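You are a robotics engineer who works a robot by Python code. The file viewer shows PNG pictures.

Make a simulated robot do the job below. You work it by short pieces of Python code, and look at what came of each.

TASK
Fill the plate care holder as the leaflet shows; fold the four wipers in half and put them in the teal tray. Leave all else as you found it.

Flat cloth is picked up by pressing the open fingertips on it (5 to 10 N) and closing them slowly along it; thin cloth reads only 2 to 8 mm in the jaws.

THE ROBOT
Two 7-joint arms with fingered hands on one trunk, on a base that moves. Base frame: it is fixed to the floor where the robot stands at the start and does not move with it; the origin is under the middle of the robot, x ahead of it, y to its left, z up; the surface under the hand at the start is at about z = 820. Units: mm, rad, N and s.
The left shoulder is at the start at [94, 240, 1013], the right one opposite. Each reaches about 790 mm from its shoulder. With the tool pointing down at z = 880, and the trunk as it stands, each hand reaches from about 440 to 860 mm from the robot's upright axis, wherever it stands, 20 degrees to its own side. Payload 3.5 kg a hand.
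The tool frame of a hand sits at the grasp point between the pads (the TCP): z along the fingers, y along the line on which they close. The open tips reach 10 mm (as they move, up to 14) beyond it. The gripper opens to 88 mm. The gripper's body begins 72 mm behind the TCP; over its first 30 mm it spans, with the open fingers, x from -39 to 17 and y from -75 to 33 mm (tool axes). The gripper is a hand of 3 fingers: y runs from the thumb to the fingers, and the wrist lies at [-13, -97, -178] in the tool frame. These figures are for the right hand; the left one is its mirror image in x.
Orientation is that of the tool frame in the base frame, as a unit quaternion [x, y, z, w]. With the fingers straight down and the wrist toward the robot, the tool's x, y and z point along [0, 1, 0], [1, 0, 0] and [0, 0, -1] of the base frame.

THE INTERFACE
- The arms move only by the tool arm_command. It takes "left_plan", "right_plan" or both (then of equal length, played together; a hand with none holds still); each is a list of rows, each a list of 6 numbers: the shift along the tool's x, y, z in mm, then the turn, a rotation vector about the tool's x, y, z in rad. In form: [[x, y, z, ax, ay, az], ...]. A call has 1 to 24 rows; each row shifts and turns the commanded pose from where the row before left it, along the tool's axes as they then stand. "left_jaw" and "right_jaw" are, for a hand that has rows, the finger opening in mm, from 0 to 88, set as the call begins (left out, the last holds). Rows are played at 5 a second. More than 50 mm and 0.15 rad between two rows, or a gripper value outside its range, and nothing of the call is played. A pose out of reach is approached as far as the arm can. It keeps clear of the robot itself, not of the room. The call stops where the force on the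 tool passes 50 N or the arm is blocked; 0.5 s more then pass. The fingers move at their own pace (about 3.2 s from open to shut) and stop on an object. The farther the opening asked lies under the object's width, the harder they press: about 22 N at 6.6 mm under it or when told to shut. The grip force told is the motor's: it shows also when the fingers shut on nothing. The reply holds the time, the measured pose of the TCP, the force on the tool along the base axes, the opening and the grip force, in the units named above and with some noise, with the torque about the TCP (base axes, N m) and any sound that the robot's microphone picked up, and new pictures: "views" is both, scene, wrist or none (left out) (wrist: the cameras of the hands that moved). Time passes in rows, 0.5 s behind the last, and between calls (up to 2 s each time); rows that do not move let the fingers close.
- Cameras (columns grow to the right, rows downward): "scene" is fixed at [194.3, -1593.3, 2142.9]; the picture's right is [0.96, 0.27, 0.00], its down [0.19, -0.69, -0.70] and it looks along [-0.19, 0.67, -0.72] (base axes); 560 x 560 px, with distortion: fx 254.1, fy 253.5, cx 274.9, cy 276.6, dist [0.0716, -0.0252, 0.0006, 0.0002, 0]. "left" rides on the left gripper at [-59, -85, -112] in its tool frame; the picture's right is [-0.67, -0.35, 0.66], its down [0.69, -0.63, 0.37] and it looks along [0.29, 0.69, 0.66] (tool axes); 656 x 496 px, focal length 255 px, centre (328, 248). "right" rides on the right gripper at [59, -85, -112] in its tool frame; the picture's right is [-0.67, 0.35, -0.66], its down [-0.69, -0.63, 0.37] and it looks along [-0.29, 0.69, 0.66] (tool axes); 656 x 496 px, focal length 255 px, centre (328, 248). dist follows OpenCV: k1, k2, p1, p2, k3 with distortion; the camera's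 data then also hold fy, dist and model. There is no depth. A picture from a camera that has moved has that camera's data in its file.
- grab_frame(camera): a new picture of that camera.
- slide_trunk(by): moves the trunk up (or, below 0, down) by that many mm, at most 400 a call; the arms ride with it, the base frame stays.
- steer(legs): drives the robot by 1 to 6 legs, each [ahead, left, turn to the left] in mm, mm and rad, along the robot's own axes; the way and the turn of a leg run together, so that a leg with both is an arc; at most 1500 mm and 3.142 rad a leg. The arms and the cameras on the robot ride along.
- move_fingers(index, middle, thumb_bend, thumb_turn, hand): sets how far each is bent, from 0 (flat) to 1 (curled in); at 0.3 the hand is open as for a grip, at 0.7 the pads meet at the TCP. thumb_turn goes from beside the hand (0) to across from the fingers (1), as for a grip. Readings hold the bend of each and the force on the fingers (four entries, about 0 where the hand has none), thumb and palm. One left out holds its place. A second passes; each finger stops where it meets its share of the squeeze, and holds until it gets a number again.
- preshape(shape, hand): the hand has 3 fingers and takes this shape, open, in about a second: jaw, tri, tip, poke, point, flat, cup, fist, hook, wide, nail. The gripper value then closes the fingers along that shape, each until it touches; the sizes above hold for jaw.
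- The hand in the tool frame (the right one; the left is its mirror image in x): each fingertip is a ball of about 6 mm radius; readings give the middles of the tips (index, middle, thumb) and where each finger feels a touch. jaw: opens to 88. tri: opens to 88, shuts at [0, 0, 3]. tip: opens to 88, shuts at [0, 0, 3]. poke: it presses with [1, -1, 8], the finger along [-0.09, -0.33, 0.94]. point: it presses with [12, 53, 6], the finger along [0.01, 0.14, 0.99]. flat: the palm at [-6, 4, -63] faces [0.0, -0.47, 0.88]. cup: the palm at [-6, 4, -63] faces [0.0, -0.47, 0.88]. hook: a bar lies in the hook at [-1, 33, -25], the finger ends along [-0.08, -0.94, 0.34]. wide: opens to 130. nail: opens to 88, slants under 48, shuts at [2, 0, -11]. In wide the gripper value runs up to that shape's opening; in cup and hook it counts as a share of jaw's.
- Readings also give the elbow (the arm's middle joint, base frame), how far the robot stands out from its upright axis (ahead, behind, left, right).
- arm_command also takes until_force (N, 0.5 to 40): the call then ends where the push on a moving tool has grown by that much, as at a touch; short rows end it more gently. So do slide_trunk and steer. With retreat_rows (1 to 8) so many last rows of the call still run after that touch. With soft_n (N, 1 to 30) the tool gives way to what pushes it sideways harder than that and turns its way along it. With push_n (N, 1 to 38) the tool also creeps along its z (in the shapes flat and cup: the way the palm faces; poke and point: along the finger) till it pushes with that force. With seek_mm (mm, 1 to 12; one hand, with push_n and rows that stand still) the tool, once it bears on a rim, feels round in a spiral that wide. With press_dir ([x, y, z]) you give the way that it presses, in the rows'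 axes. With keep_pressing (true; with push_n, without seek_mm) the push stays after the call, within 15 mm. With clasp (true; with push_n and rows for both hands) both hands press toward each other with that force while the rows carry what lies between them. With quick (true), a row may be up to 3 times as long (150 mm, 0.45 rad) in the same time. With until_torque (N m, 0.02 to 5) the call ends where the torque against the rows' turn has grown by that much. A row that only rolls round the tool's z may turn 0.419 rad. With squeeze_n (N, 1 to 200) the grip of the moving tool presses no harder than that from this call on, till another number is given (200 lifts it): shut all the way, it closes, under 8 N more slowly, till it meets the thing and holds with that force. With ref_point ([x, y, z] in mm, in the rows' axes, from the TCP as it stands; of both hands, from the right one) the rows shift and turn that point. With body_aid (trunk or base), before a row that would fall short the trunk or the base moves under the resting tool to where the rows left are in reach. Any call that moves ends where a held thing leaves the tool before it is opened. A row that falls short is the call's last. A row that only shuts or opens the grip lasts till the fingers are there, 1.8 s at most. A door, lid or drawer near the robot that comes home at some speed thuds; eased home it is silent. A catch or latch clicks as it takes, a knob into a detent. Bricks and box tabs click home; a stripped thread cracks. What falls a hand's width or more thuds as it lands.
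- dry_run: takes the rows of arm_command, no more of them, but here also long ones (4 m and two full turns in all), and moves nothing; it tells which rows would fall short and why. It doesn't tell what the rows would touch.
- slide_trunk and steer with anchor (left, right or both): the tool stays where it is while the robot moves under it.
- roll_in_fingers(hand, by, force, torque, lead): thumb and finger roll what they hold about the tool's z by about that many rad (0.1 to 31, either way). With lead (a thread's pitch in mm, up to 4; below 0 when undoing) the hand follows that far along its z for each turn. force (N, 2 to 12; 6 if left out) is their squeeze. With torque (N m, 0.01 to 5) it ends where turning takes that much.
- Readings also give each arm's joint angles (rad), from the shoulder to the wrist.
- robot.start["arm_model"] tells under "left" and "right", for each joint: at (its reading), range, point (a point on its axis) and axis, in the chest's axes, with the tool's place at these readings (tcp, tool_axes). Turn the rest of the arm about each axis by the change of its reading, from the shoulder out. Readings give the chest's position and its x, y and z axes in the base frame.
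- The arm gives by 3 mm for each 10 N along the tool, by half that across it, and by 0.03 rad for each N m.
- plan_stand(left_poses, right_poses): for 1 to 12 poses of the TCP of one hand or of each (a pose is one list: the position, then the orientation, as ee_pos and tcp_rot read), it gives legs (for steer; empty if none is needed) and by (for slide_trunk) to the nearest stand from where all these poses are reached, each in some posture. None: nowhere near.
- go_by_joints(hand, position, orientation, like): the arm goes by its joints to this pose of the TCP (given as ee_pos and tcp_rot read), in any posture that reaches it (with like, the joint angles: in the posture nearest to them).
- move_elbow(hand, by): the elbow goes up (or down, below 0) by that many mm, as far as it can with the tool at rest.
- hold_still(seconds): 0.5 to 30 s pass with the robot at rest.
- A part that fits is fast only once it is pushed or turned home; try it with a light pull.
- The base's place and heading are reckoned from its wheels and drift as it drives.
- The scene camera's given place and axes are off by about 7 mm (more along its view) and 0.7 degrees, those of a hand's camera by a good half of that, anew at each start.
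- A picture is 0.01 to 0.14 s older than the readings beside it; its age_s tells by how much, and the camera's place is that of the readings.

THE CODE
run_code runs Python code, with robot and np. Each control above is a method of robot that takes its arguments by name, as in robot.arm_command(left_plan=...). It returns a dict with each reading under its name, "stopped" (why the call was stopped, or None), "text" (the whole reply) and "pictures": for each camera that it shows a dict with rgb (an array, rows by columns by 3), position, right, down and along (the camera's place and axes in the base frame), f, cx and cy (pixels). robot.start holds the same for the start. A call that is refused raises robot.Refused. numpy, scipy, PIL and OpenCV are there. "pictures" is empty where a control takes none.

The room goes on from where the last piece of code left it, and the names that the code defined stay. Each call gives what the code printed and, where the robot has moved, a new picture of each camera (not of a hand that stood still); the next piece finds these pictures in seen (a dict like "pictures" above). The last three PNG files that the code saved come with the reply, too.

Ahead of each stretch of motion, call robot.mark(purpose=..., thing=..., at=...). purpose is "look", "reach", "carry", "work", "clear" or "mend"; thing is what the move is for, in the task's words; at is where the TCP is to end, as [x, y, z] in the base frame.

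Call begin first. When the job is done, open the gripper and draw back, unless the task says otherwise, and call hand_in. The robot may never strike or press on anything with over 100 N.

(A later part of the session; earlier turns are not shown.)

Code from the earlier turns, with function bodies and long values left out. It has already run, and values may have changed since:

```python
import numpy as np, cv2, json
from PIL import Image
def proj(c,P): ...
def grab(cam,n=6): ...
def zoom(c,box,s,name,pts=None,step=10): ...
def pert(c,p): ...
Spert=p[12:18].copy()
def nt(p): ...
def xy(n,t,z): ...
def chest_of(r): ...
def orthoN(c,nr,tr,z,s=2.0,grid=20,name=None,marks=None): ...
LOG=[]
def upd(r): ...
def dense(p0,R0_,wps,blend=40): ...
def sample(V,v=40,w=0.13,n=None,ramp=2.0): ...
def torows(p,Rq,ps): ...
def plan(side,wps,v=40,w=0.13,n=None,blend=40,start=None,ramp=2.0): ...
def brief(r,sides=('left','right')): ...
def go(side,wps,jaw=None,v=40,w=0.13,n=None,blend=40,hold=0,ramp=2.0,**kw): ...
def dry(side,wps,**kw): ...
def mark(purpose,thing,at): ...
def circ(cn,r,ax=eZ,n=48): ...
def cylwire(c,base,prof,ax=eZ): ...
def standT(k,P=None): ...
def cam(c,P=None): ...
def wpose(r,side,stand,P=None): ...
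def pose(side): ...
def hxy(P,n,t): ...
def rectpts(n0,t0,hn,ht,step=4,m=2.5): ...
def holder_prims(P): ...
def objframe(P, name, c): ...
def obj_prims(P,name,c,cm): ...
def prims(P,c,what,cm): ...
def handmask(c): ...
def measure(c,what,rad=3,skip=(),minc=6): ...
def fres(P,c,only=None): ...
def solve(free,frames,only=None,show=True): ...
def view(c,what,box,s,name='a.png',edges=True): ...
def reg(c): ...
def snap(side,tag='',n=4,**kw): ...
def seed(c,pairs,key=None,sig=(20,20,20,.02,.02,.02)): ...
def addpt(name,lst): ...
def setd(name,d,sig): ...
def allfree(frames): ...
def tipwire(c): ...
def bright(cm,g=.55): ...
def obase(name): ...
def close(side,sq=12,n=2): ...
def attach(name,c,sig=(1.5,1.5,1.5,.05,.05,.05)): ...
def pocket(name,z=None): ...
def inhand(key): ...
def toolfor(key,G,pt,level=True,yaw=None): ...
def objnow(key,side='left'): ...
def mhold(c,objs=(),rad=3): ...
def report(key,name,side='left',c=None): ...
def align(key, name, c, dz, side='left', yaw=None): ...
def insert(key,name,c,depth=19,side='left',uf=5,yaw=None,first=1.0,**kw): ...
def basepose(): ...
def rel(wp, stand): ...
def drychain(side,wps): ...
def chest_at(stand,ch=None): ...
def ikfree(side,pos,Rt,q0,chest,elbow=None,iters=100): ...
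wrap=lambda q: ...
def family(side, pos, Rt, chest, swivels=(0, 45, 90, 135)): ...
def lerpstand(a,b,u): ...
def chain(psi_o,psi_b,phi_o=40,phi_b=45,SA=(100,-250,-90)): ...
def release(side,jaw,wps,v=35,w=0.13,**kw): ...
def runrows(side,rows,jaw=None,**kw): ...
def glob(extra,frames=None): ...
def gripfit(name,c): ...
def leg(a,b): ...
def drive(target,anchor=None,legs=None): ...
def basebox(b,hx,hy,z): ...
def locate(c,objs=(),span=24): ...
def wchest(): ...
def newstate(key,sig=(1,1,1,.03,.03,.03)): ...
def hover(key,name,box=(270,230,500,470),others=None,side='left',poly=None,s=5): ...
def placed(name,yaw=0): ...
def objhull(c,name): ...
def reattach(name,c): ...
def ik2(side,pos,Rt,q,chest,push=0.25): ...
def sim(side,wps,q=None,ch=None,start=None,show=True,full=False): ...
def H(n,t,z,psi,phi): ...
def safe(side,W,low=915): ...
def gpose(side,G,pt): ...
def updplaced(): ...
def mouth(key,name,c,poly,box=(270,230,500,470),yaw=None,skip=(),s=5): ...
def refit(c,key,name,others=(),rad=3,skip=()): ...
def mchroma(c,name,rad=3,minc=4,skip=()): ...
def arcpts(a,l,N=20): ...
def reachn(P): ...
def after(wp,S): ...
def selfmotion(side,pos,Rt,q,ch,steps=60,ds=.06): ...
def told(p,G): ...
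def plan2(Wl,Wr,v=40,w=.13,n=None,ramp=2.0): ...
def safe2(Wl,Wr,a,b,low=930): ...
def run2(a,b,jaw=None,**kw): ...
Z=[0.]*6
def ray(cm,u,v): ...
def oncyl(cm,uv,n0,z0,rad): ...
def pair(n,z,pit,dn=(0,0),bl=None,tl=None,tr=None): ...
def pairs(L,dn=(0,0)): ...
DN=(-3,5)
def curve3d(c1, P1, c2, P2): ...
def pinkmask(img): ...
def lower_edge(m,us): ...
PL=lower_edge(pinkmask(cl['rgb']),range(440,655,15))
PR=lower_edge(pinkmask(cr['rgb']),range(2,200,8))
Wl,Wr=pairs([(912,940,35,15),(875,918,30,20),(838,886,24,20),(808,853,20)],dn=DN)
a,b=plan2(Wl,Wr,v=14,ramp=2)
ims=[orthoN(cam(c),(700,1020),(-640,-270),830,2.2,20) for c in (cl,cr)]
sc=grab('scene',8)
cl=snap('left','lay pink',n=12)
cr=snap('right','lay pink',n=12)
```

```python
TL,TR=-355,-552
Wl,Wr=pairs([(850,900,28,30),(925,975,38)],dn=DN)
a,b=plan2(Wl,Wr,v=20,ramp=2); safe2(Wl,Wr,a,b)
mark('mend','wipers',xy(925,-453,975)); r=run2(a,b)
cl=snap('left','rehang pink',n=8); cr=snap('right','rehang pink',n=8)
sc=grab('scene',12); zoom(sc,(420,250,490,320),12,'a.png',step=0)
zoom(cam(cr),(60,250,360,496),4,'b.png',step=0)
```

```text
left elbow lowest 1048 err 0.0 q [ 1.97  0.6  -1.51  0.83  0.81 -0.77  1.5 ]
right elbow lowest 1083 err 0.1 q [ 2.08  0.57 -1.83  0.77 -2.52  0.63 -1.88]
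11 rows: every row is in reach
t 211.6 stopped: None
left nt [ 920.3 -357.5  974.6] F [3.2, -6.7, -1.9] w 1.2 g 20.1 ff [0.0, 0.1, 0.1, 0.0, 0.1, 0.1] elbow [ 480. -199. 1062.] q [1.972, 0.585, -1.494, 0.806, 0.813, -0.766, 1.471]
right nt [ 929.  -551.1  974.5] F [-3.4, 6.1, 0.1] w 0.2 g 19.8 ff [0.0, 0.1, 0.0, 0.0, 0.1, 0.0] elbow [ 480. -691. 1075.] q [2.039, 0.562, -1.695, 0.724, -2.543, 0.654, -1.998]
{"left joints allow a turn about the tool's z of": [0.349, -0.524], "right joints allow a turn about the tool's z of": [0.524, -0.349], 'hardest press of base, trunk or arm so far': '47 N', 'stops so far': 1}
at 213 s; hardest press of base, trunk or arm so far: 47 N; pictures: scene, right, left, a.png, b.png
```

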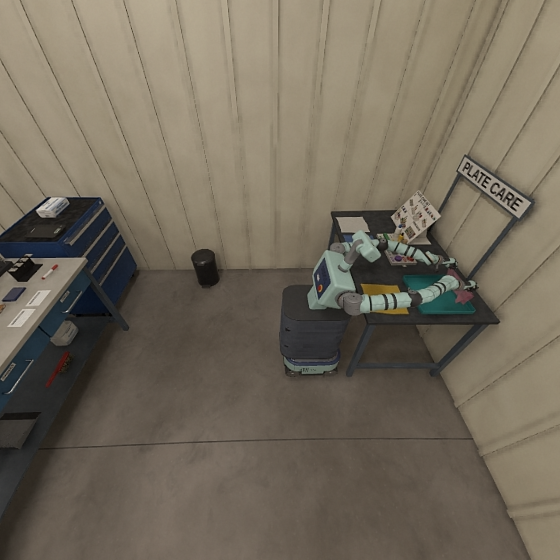

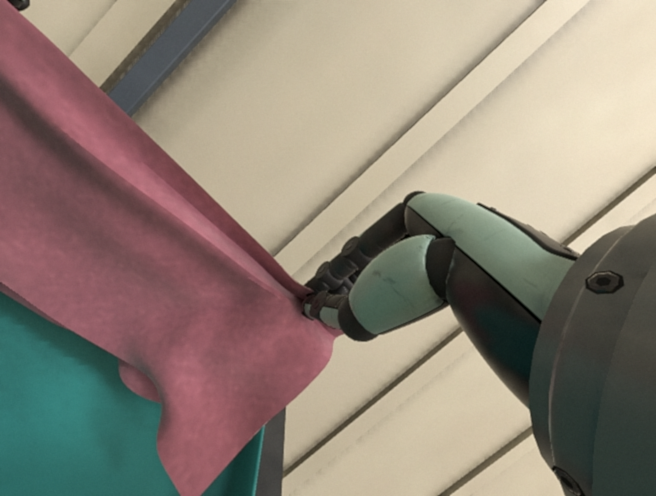

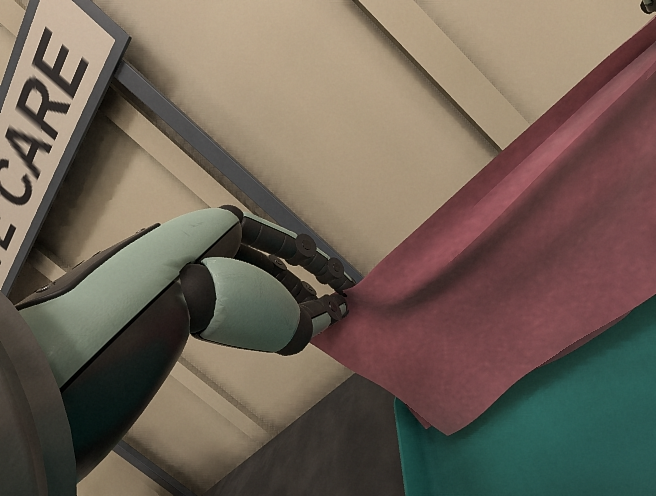

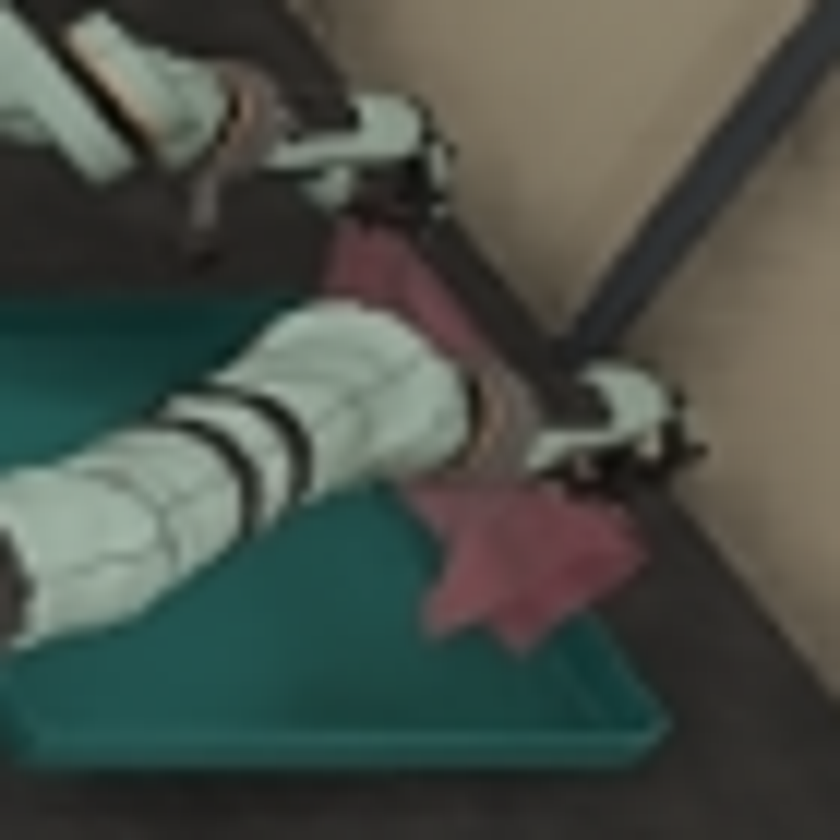

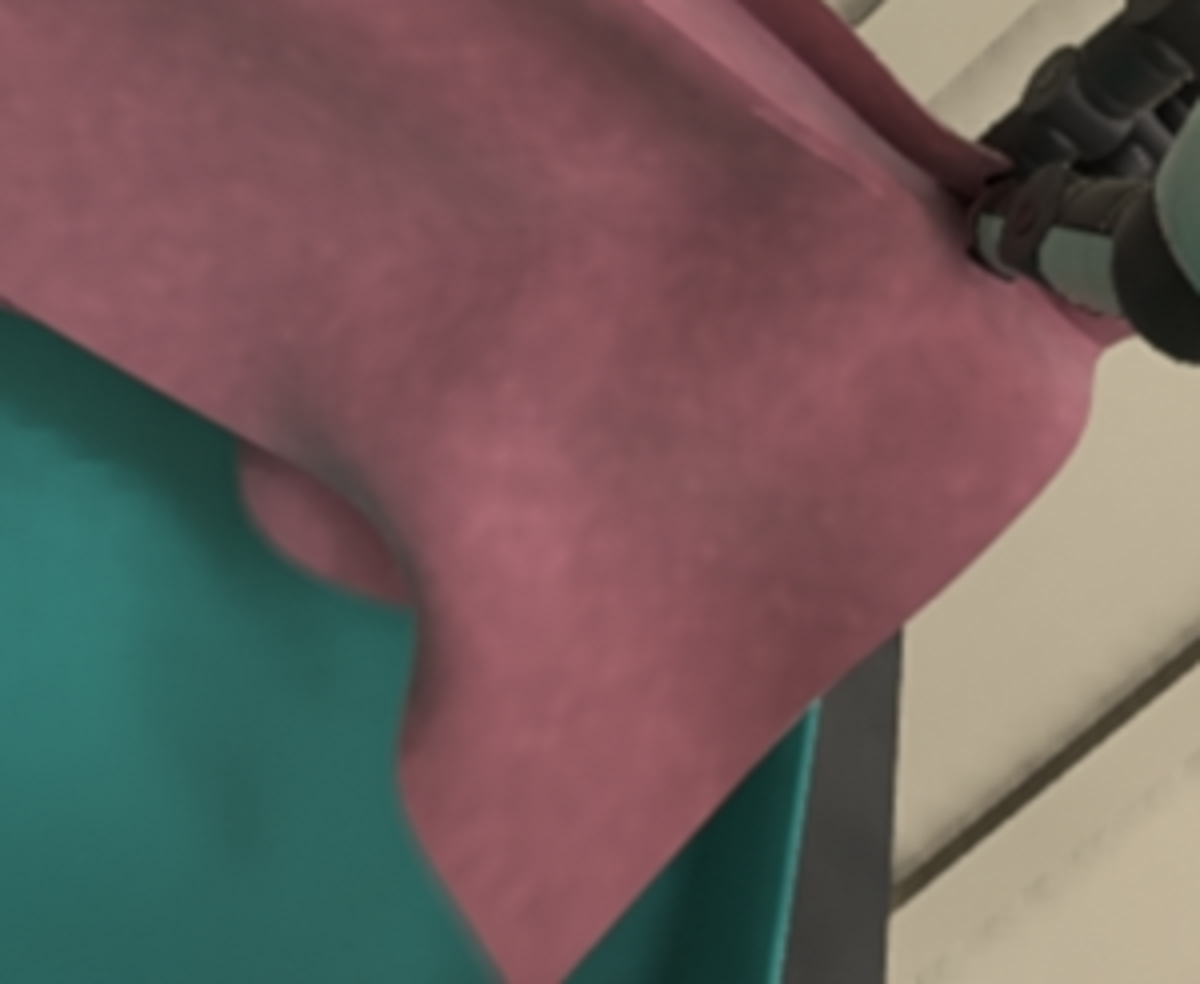

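```python
zoom(cam(cl),(380,250,656,470),4,'a.png',step=20); zoom(cam(cr),(0,250,276,496),4,'b.png',step=20)
print(nt(pose('left')[0]),nt(pose('right')[0]))
PL=lower_edge(pinkmask(cl['rgb']),range(440,656,10)); PR=lower_edge(pinkmask(cr['rgb']),range(1,118,6))
for x in curve3d(cam(cl),PL[8:],cam(cr),PR): print(x)
print(PR)
```

```text
[ 922.984 -356.827  974.697] [ 931.678 -550.422  974.556]
((520, 378), np.float64(2.6), array([1076., -378.,  706.]))
((530, 372), np.float64(1.6), array([1077., -391.,  705.]))
((540, 367), np.float64(0.5), array([1077., -404.,  703.]))
((550, 362), np.float64(0.0), array([1012., -416.,  773.]))
((560, 358), np.float64(0.0), array([ 964., -423.,  824.]))
((570, 353), np.float64(0.4), array([ 941., -429.,  848.]))
((580, 347), np.float64(0.0), array([ 930., -434.,  861.]))
((590, 340), np.float64(0.0), array([ 936., -441.,  854.]))
((600, 334), np.float64(0.0), array([ 927., -445.,  864.]))
((610, 327), np.float64(0.0), array([ 934., -452.,  856.]))
((620, 320), np.float64(0.0), array([ 936., -458.,  855.]))
((630, 312), np.float64(0.0), array([ 932., -463.,  860.]))
((640, 304), np.float64(0.0), array([ 932., -469.,  861.]))
((650, 297), np.float64(0.0), array([ 934., -475.,  859.]))
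[(1, 291), (7, 295), (13, 298), (19, 302), (25, 305), (31, 309), (37, 313), (43, 316), (49, 320), (55, 323), (61, 325), (67, 328), (73, 331), (79, 335), (85, 338), (91, 342), (97, 345), (103, 349), (109, 352), (115, 355)]
at 213 s; hardest press of base, trunk or arm so far: 47 N; pictures: a.png, b.png
```

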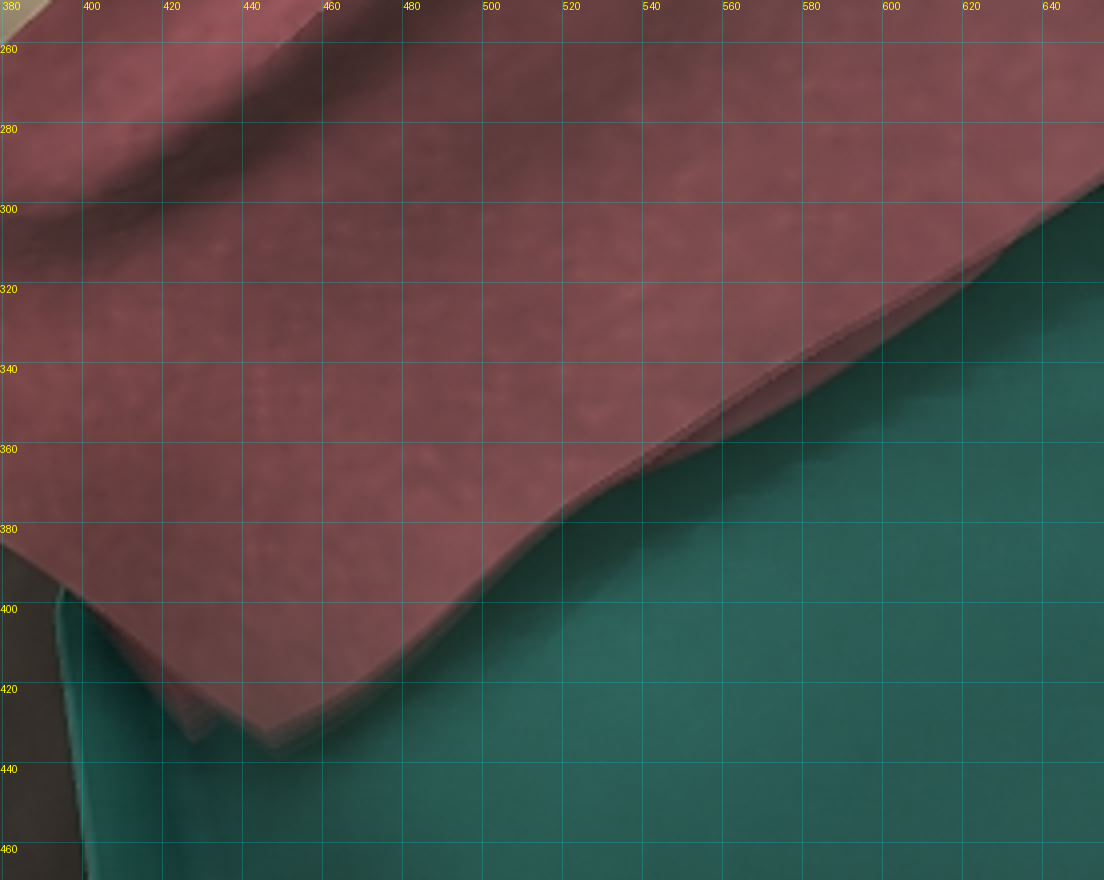

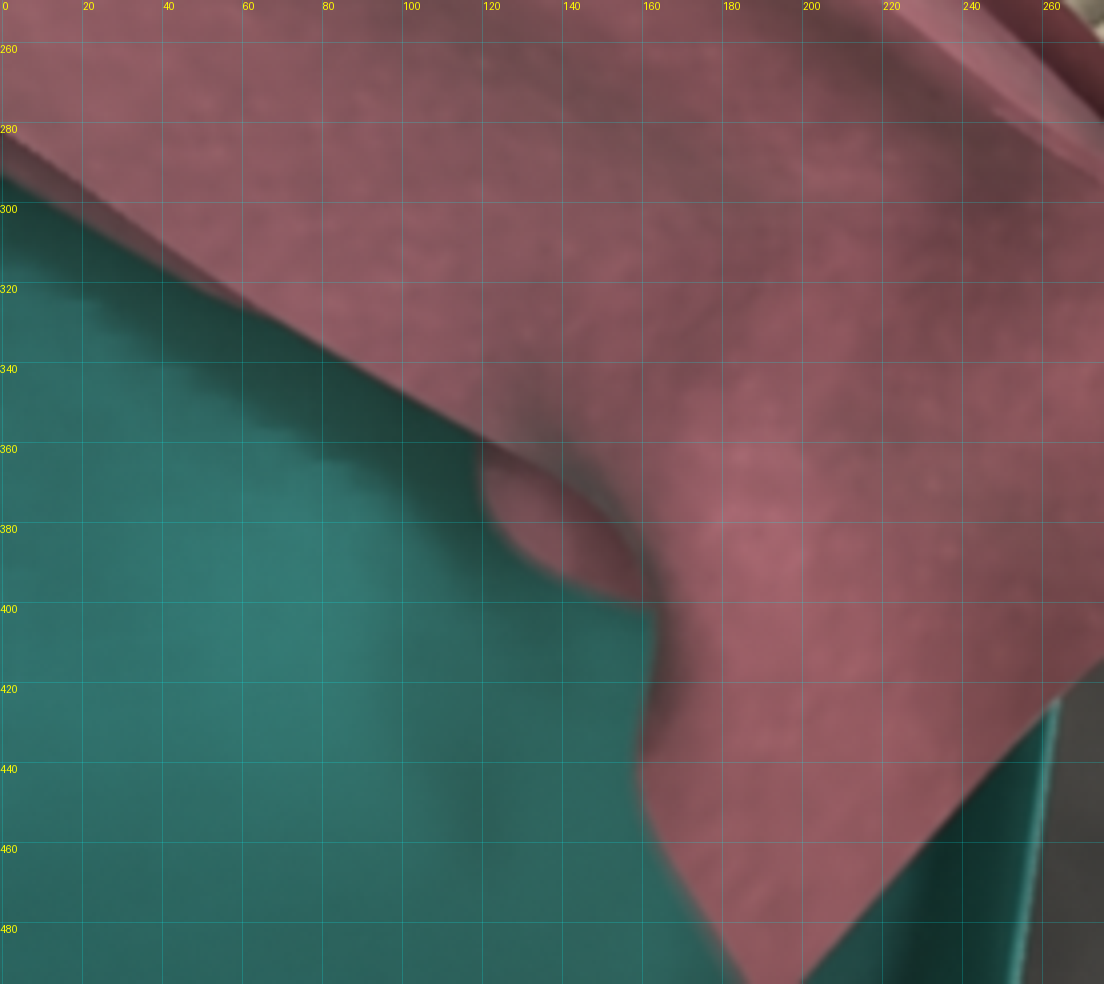

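```python
TL,TR=-359,-549
Wl,Wr=pairs([(770,975,8,40),(740,950,4,14),(775,928,6,20),(830,905,13,25),(897,890,24)],dn=DN)
a,b=plan2(Wl,Wr,v=20,ramp=2); safe2(Wl,Wr,a,b)
W2l,W2r=pairs([(903,846,24)],dn=DN); sim('left',Wl+W2l); sim('right',Wr+W2r)
mark('mend','wipers',xy(903,-453,846)); r=run2(a,b)
cl=snap('left','lay2 pink',n=1); cr=snap('right','lay2 pink',n=1)
ims=[orthoN(cam(c),(740,1020),(-640,-270),830,2.2,20) for c in (cl,cr)]
Image.fromarray(np.hstack(ims)).save('b.png')
sc=grab('scene',8); zoom(sc,(400,250,490,330),10,'a.png',step=0)
```

```text
left elbow lowest 1038 err 0.0 q [ 1.89  0.58 -1.49  0.86  1.06 -0.87  1.36]
right elbow lowest 1056 err 0.1 q [ 1.98  0.57 -1.72  0.8  -2.33  0.75 -2.16]
20 rows: every row is in reach
sim [ 767. -359.  975.] err 0.0 q [ 2.1   0.87 -1.44  1.39  1.6  -1.41  1.5 ] elbow [ 459. -128. 1119.] lowest 1068
sim [ 737. -359.  950.] err 0.0 q [ 2.09  0.91 -1.46  1.51  1.65 -1.45  1.57] elbow [ 455. -116. 1117.] lowest 1117
sim [ 772. -359.  928.] err 0.0 q [ 2.03  0.85 -1.46  1.38  1.55 -1.35  1.5 ] elbow [ 466. -131. 1097.] lowest 1097
sim [ 827. -359.  905.] err 0.0 q [ 1.96  0.74 -1.46  1.18  1.34 -1.17  1.42] elbow [ 478. -153. 1070.] lowest 1070
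sim [ 894. -359.  890.] err 0.0 q [ 1.89  0.58 -1.49  0.86  1.06 -0.87  1.36] elbow [ 487. -195. 1038.] lowest 1038
sim [ 900. -359.  846.] err 0.0 q [ 1.83  0.52 -1.51  0.77  0.98 -0.78  1.37] elbow [ 488. -207. 1013.] lowest 1013
sim [ 775. -549.  975.] err 0.0 q [ 2.28  0.87 -1.75  1.36 -2.09  1.19 -2.36] elbow [ 447. -766. 1157.] lowest 1087
sim [ 745. -549.  950.] err 0.0 q [ 2.27  0.91 -1.76  1.49 -2.09  1.22 -2.3 ] elbow [ 443. -778. 1156.] lowest 1156
sim [ 780. -549.  928.] err 0.0 q [ 2.2   0.84 -1.76  1.35 -2.11  1.14 -2.31] elbow [ 458. -763. 1135.] lowest 1135
sim [ 835. -549.  905.] err 0.0 q [ 2.1   0.74 -1.75  1.15 -2.2   0.98 -2.26] elbow [ 474. -740. 1102.] lowest 1102
sim [ 902. -549.  890.] err 0.0 q [ 1.98  0.57 -1.72  0.8  -2.33  0.75 -2.16] elbow [ 488. -701. 1056.] lowest 1056
sim [ 908. -549.  846.] err 0.0 q [ 1.9   0.5  -1.72  0.7  -2.37  0.67 -2.12] elbow [ 490. -688. 1026.] lowest 1026
t 217.0 stopped: None
left nt [ 891.5 -359.   890.3] F [2.2, -4.3, -1.5] w 0.9 g 20.0 ff [0.0, 0.0, 0.0, 0.0, 0.1, 0.0] elbow [ 482. -194. 1039.] q [1.901, 0.578, -1.478, 0.846, 1.075, -0.88, 1.342]
right nt [ 899.5 -550.8  890.3] F [-0.7, 2.7, -1.3] w 0.0 g 20.3 ff [0.0, 0.1, 0.1, 0.0, 0.1, 0.0] elbow [ 482. -697. 1058.] q [1.988, 0.565, -1.73, 0.792, -2.323, 0.752, -2.171]
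{"left joints allow a turn about the tool's z of": [0.349, -0.524], "right joints allow a turn about the tool's z of": [0.524, -0.349], 'hardest press of base, trunk or arm so far': '47 N', 'stops so far': 1}
at 217 s; hardest press of base, trunk or arm so far: 47 N; pictures: scene, right, left, b.png, a.png
```

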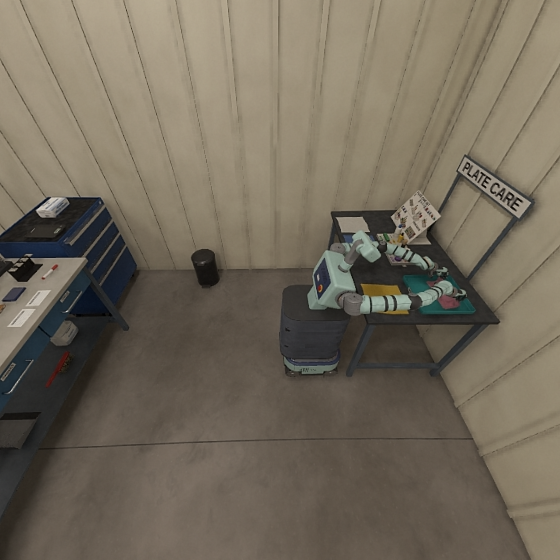

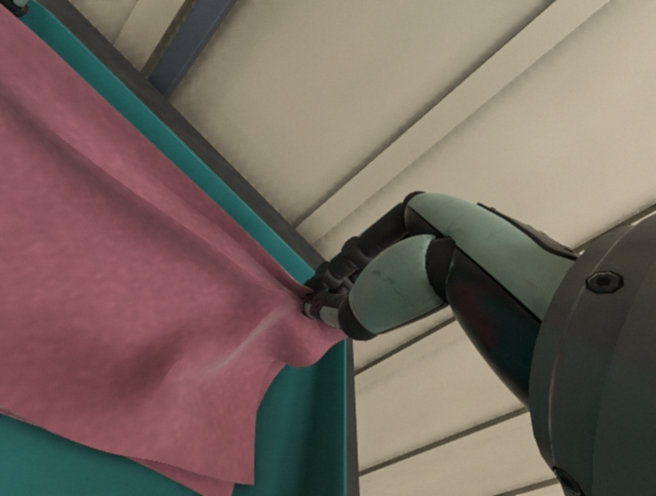

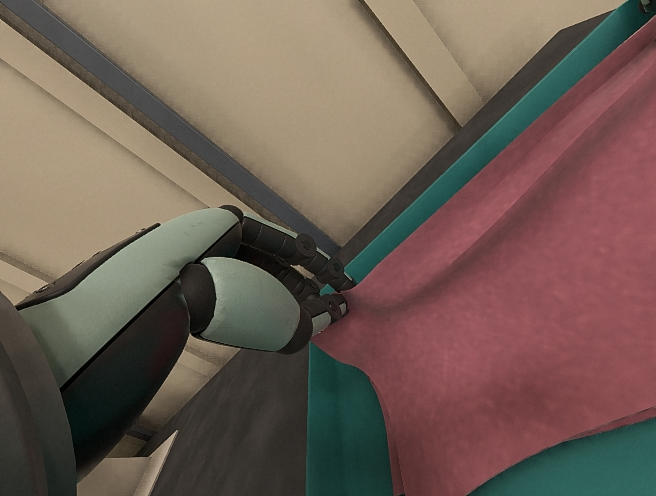

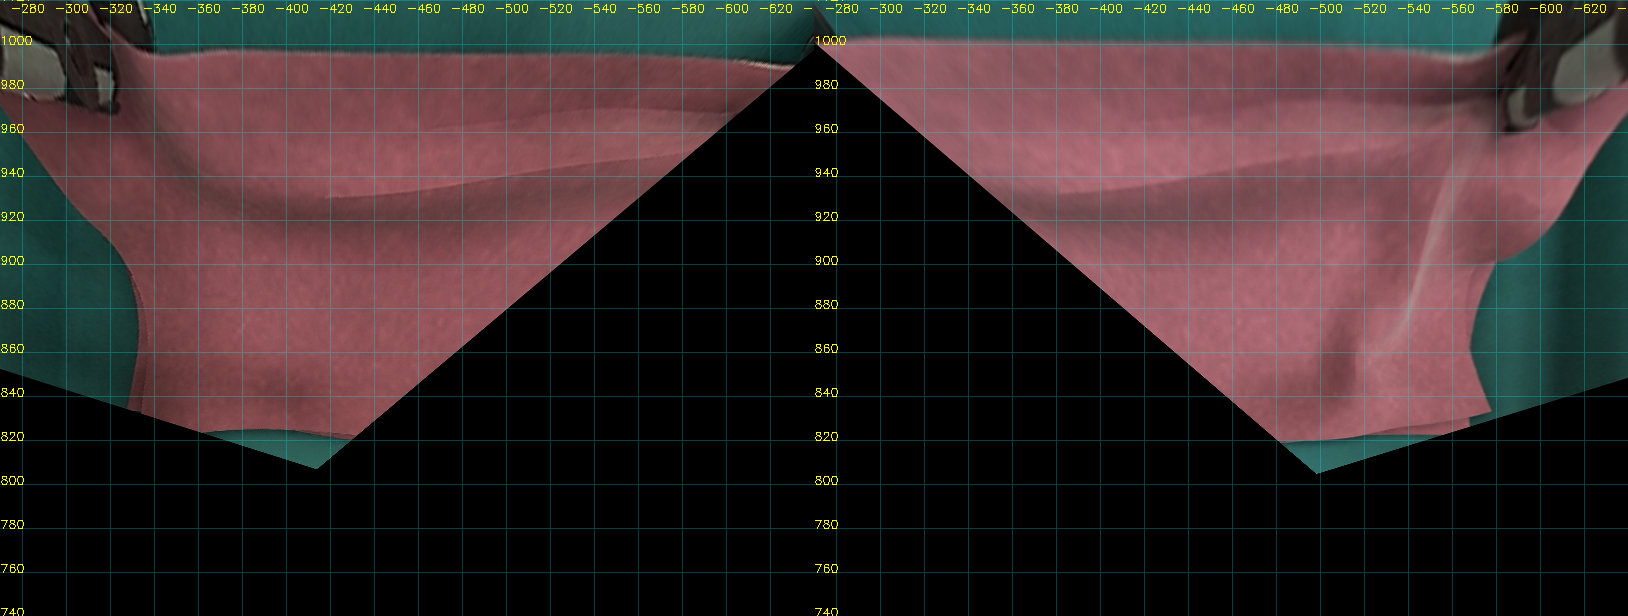

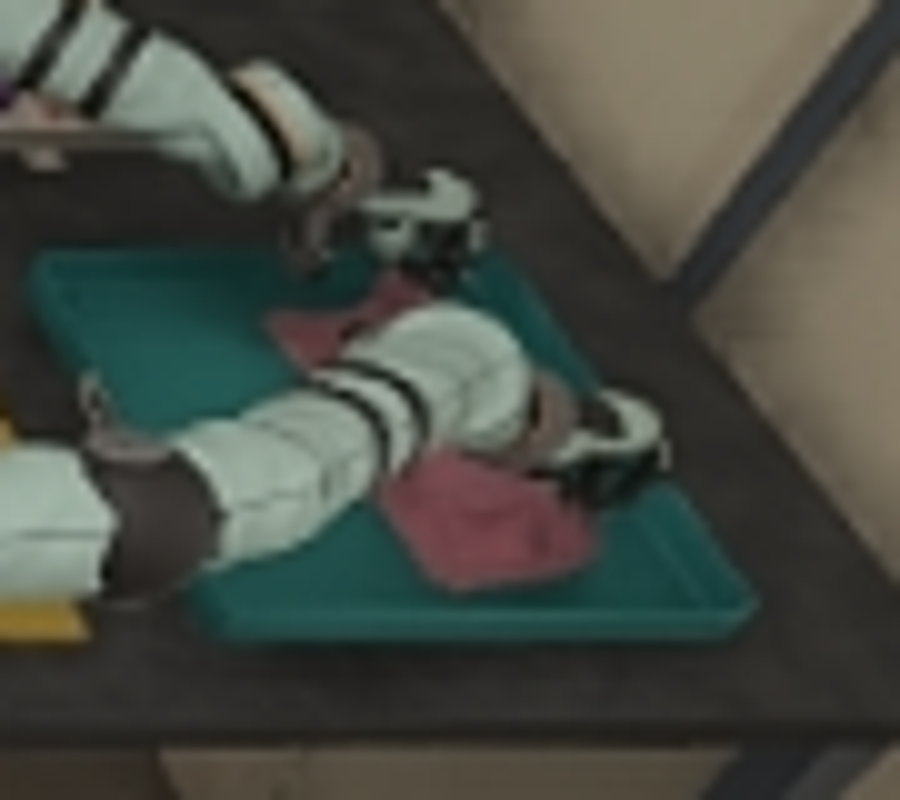

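```python
Wl,Wr=pairs([(908,868,24,15),(910,848,24)],dn=(-2,4))
a,b=plan2(Wl,Wr,v=12,ramp=1.5); safe2(Wl,Wr,a,b)
mark('carry','wipers',xy(910,-453,848)); r=run2(a,b)
cl=snap('left','down pink',n=1); cr=snap('right','down pink',n=1)
ims=[orthoN(cam(c),(780,1020),(-640,-270),830,2.2,20) for c in (cl,cr)]
Image.fromarray(np.hstack(ims)).save('b.png')
```

```text
left elbow lowest 1010 err 0.0 q [ 1.84  0.48 -1.5   0.67  1.02 -0.75  1.29]
right elbow lowest 1021 err 0.0 q [ 1.9   0.47 -1.71  0.63 -2.31  0.65 -2.19]
6 rows: every row is in reach
t 218.6 stopped: None
left nt [ 906.5 -359.   847.8] F [2.1, -3.0, -1.2] w 0.9 g 20.1 ff [0.0, 0.0, 0.1, 0.1, 0.0, 0.0] elbow [ 483. -220. 1010.] q [1.834, 0.473, -1.484, 0.66, 1.007, -0.737, 1.276]
right nt [ 913.2 -549.6  847.6] F [-0.8, 2.3, 0.7] w 0.0 g 20.1 ff [0.0, 0.1, 0.0, 0.0, 0.0, 0.1] elbow [ 485. -672. 1021.] q [1.895, 0.45, -1.709, 0.586, -2.288, 0.637, -2.206]
{"left joints allow a turn about the tool's z of": [0.175, -0.349], "right joints allow a turn about the tool's z of": [0.349, -0.175], 'hardest press of base, trunk or arm so far': '47 N', 'stops so far': 1}
at 219 s; hardest press of base, trunk or arm so far: 47 N; pictures: scene, right, left, b.png
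```

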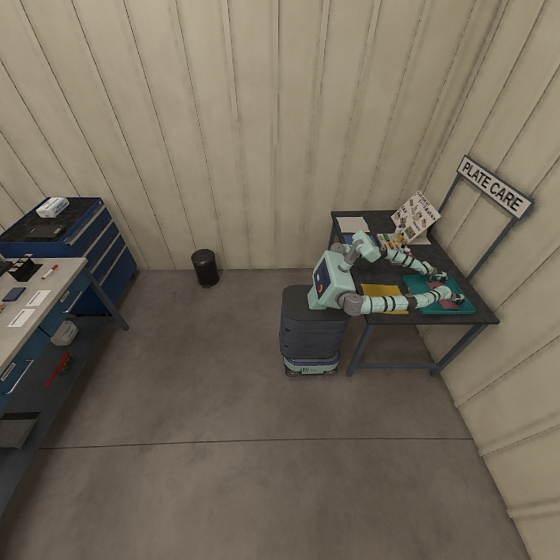

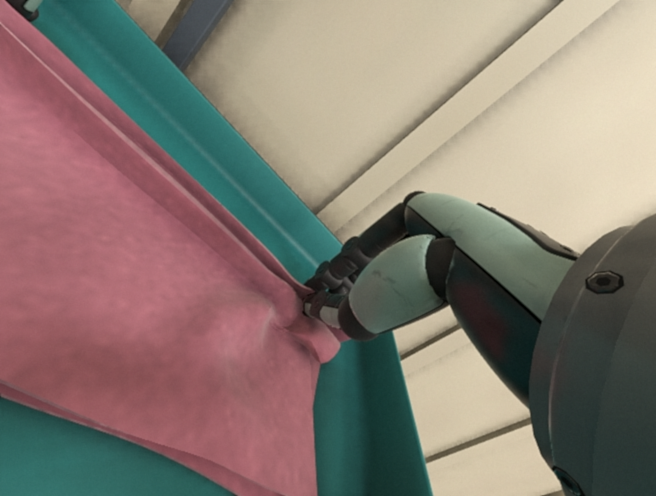

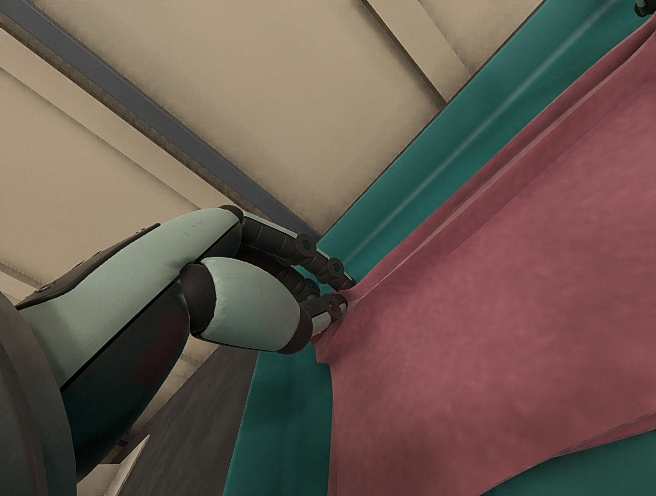

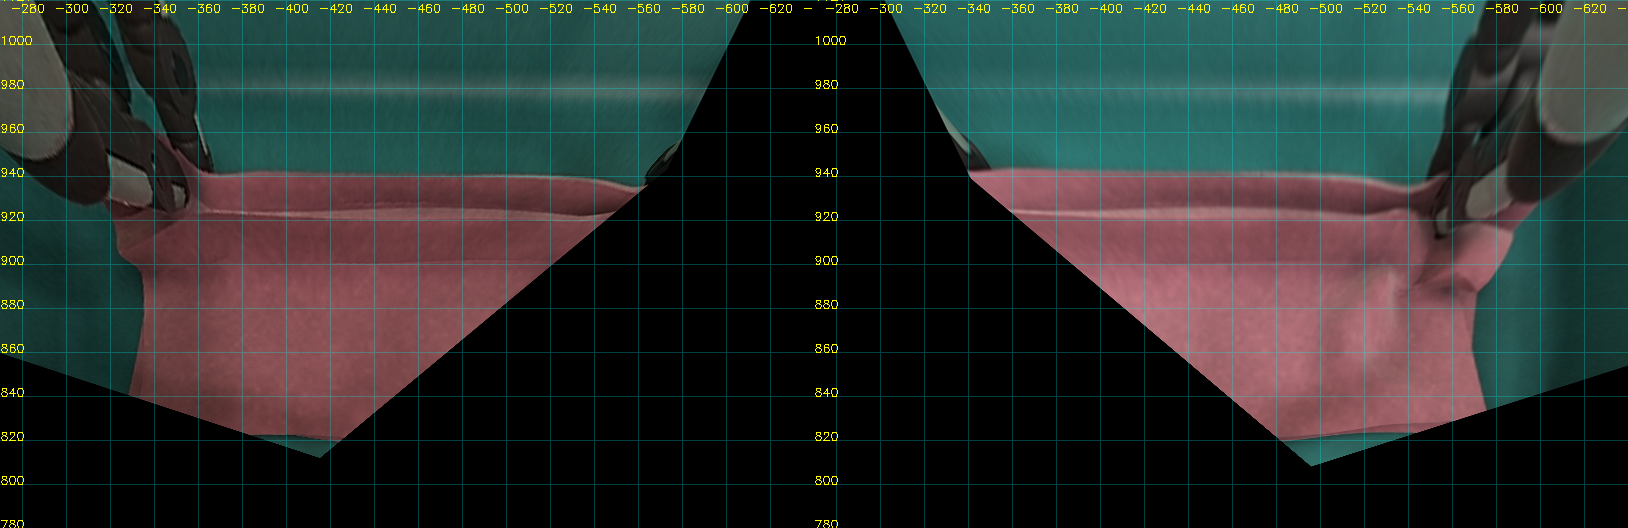

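```python
Wl,Wr=pairs([(908,885,24,20),(850,935,15)],dn=(-2,4))
a,b=plan2(Wl,Wr,v=22,ramp=2); a=[Z]+a; b=[Z]+b; safe2(Wl,Wr,a,b)
mark('clear','wipers',xy(850,-453,935)); r=run2(a,b,jaw=40)
cl=snap('left','laid pink',n=4); cr=snap('right','laid pink',n=4)
ims=[orthoN(cam(c),(780,1020),(-640,-270),830,2.2,20) for c in (cl,cr)]
Image.fromarray(np.hstack(ims)).save('b.png')
sc=grab('scene',8); zoom(sc,(400,250,490,330),10,'a.png',step=0)
```

```text
left elbow lowest 1015 err 0.0 q [ 1.97  0.7  -1.4   1.05  1.35 -1.16  1.31]
right elbow lowest 1028 err 0.0 q [ 2.12  0.7  -1.73  1.03 -2.15  0.97 -2.35]
9 rows: every row is in reach
t 222.4 stopped: None
left nt [ 842.6 -359.7  935.4] F [1.5, -1.3, -1.5] w 39.4 g 0.0 ff [0.0, 0.1, 0.1, 0.0, 0.0, 0.0] elbow [ 474. -166. 1078.] q [1.99, 0.707, -1.431, 1.066, 1.358, -1.152, 1.323]
right nt [ 849.1 -551.4  935.6] F [0.9, 0.5, 1.0] w 38.6 g 0.0 ff [0.0, 0.0, 0.0, 0.0, 0.0, 0.0] elbow [ 468. -729. 1110.] q [2.126, 0.714, -1.733, 1.038, -2.147, 0.969, -2.347]
{"left joints allow a turn about the tool's z of": [1.047, -0.873], "right joints allow a turn about the tool's z of": [0.873, -0.349], 'hardest press of base, trunk or arm so far': '47 N', 'stops so far': 1}
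at 222 s; hardest press of base, trunk or arm so far: 47 N; pictures: scene, right, left, b.png, a.png
```

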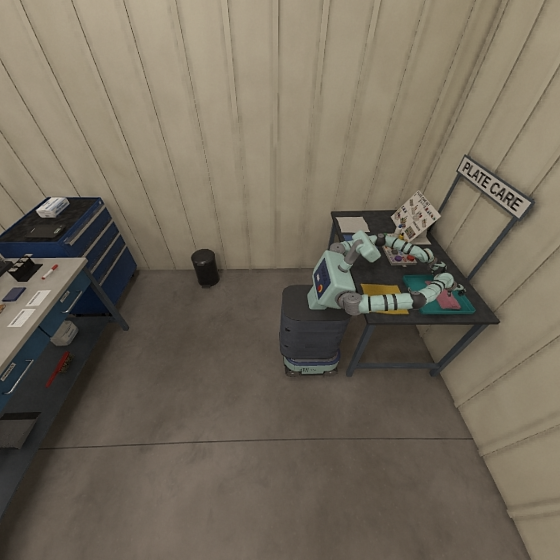

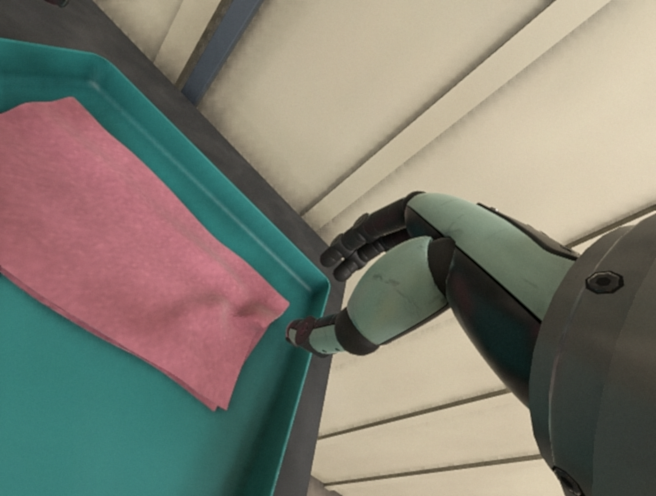

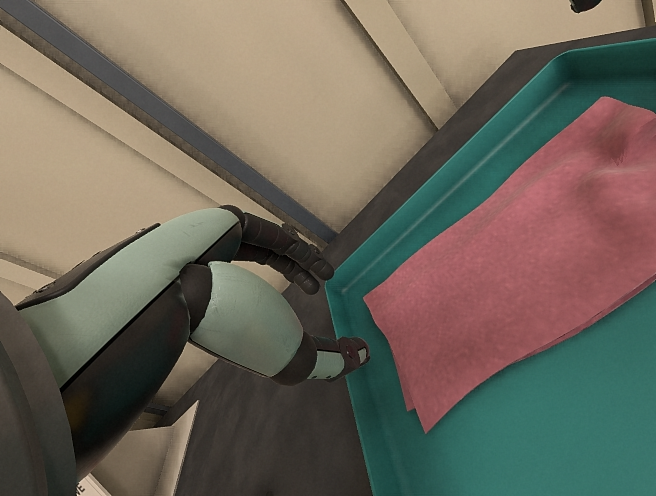

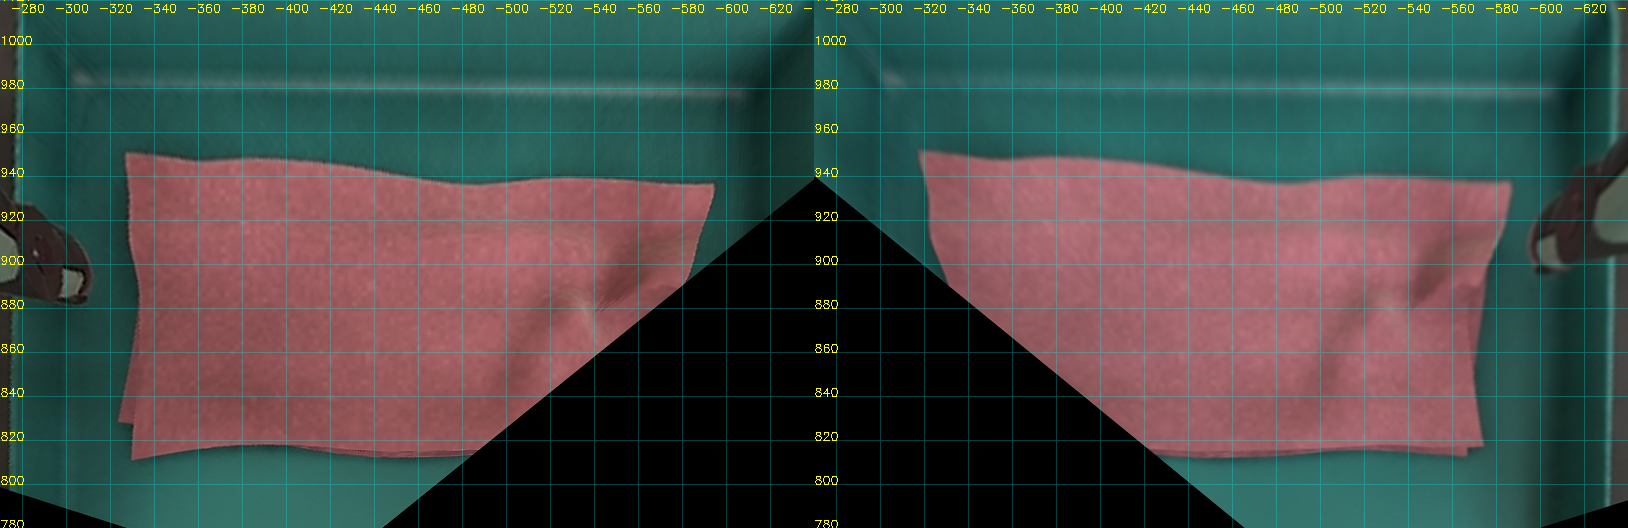

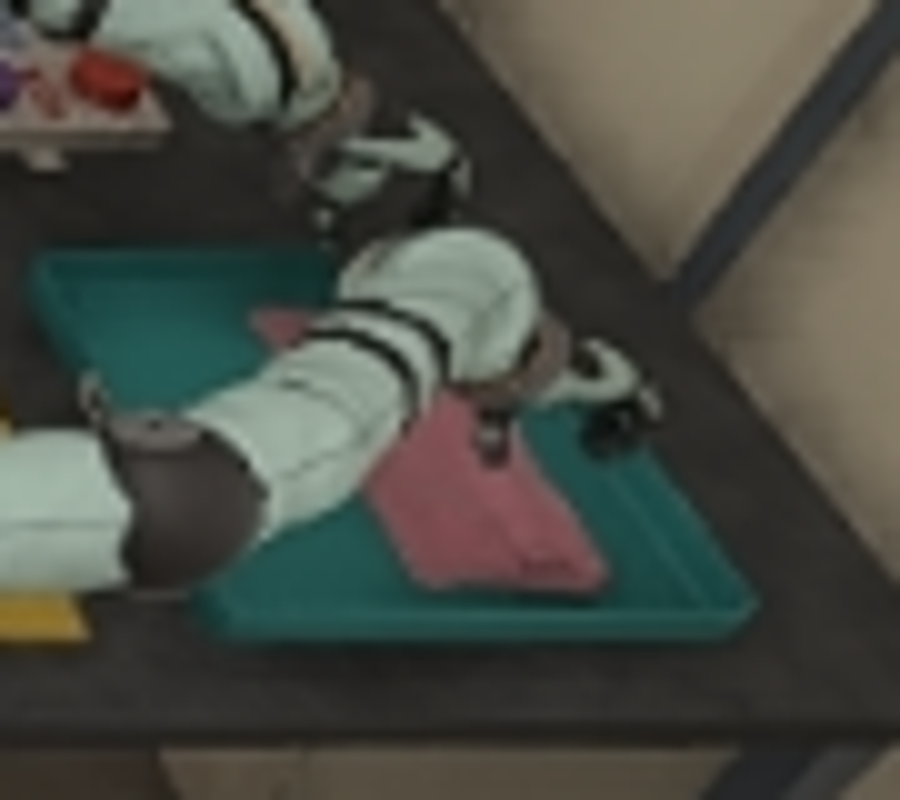

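```python
def colmask(img,name):
    i=cv2.GaussianBlur(img,(0,0),.7).astype(float); r_,g_,b_=i[...,0],i[...,1],i[...,2]
    if name=='yellow': return (r_>b_*1.9)&(g_>b_*1.5)&(r_>70)
    if name=='blue': return (b_>r_*1.3)&(b_>g_*1.1)&(b_>45)
    if name=='white': return (i.min(2)>85)&(r_>=g_-2)
    if name=='pink': return (r_>g_*1.25)&(r_>45)&(b_>g_*.85)
BOX={'yellow':((330,640),(-630,-320)),'blue':((330,640),(-40,270)),'white':((330,640),(260,570))}
best={}
for name,(nr,tr) in BOX.items():
    sc_=[]
    for c in LOG:
        if 'side' not in c: continue
        try: im=orthoN(cam(c),nr,tr,826,.5,0)
        except Exception as e: continue
        m=colmask(im,name); sc_.append((round(m.mean(),2),round(m[-45:].mean(),2),c['id'],c['side'],c['tag'],c['stand']))
    best[name]=sorted(sc_,reverse=True); print(name,best[name][:7]); print('  near',sorted(sc_,key=lambda x:-x[1])[:5])
```

```text
yellow [(np.float64(0.65), np.float64(0.55), 33, 'right', 'yellow and tray', 3), (np.float64(0.56), np.float64(0.54), 1, 'right', 'start', 0), (np.float64(0.42), np.float64(0.06), 73, 'right', 'hang pink', 6), (np.float64(0.4), np.float64(0.0), 63, 'right', 'facing', 6), (np.float64(0.34), np.float64(0.01), 69, 'right', 'pre pink', 6), (np.float64(0.29), np.float64(0.01), 71, 'right', 'pinch pink', 6), (np.float64(0.2), np.float64(0.01), 75, 'right', 'tray pink', 7)]
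  near [(np.float64(0.65), np.float64(0.55), 33, 'right', 'yellow and tray', 3), (np.float64(0.56), np.float64(0.54), 1, 'right', 'start', 0), (np.float64(0.42), np.float64(0.06), 73, 'right', 'hang pink', 6), (np.float64(0.34), np.float64(0.01), 69, 'right', 'pre pink', 6), (np.float64(0.29), np.float64(0.01), 71, 'right', 'pinch pink', 6)]
blue [(np.float64(0.55), np.float64(0.22), 0, 'left', 'start', 0), (np.float64(0.38), np.float64(0.04), 72, 'left', 'hang pink', 6), (np.float64(0.34), np.float64(0.01), 62, 'left', 'facing', 6), (np.float64(0.25), np.float64(0.0), 63, 'right', 'facing', 6), (np.float64(0.19), np.float64(0.01), 1, 'right', 'start', 0), (np.float64(0.05), np.float64(0.0), 16, 'left', 'left oil', 2), (np.float64(0.04), np.float64(0.0), 74, 'left', 'tray pink', 7)]
  near [(np.float64(0.55), np.float64(0.22), 0, 'left', 'start', 0), (np.float64(0.38), np.float64(0.04), 72, 'left', 'hang pink', 6), (np.float64(0.19), np.float64(0.01), 1, 'right', 'start', 0), (np.float64(0.34), np.float64(0.01), 62, 'left', 'facing', 6), (np.float64(0.0), np.float64(0.0), 2, 'left', 'pre cleaner', 0)]
white [(np.float64(0.42), np.float64(0.16), 0, 'left', 'start', 0), (np.float64(0.36), np.float64(0.0), 24, 'left', 'left brush', 2), (np.float64(0.25), np.float64(0.0), 22, 'left', 'hover brush', 2), (np.float64(0.24), np.float64(0.13), 32, 'left', 'stand B', 3), (np.float64(0.23), np.float64(0.0), 72, 'left', 'hang pink', 6), (np.float64(0.23), np.float64(0.0), 23, 'left', 'in brush', 2), (np.float64(0.23), np.float64(0.0), 21, 'left', 'hover brush', 2)]
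  near [(np.float64(0.42), np.float64(0.16), 0, 'left', 'start', 0), (np.float64(0.24), np.float64(0.13), 32, 'left', 'stand B', 3), (np.float64(0.12), np.float64(0.03), 16, 'left', 'left oil', 2), (np.float64(0.0), np.float64(0.0), 1, 'right', 'start', 0), (np.float64(0.18), np.float64(0.0), 2, 'left', 'pre cleaner', 0)]
at 222 s; hardest press of base, trunk or arm so far: 47 N; pictures: none, as the robot has not moved
```

```python
sc=pert(grab('scene',12),Spert)
def sheet(name,ids,s=1.8,extra=()):
    nr,tr=BOX[name]
    return np.hstack([orthoN(cam(LOG[i]),nr,tr,826,s,20) for i in ids]+[orthoN(e,nr,tr,826,s,20) for e in extra])
Image.fromarray(np.vstack([sheet('yellow',[33,1,73]),sheet('blue',[0,72],extra=[sc]),sheet('white',[0,32],extra=[sc])])).save('a.png')
```

```text
at 222 s; hardest press of base, trunk or arm so far: 47 N; pictures: a.png
```

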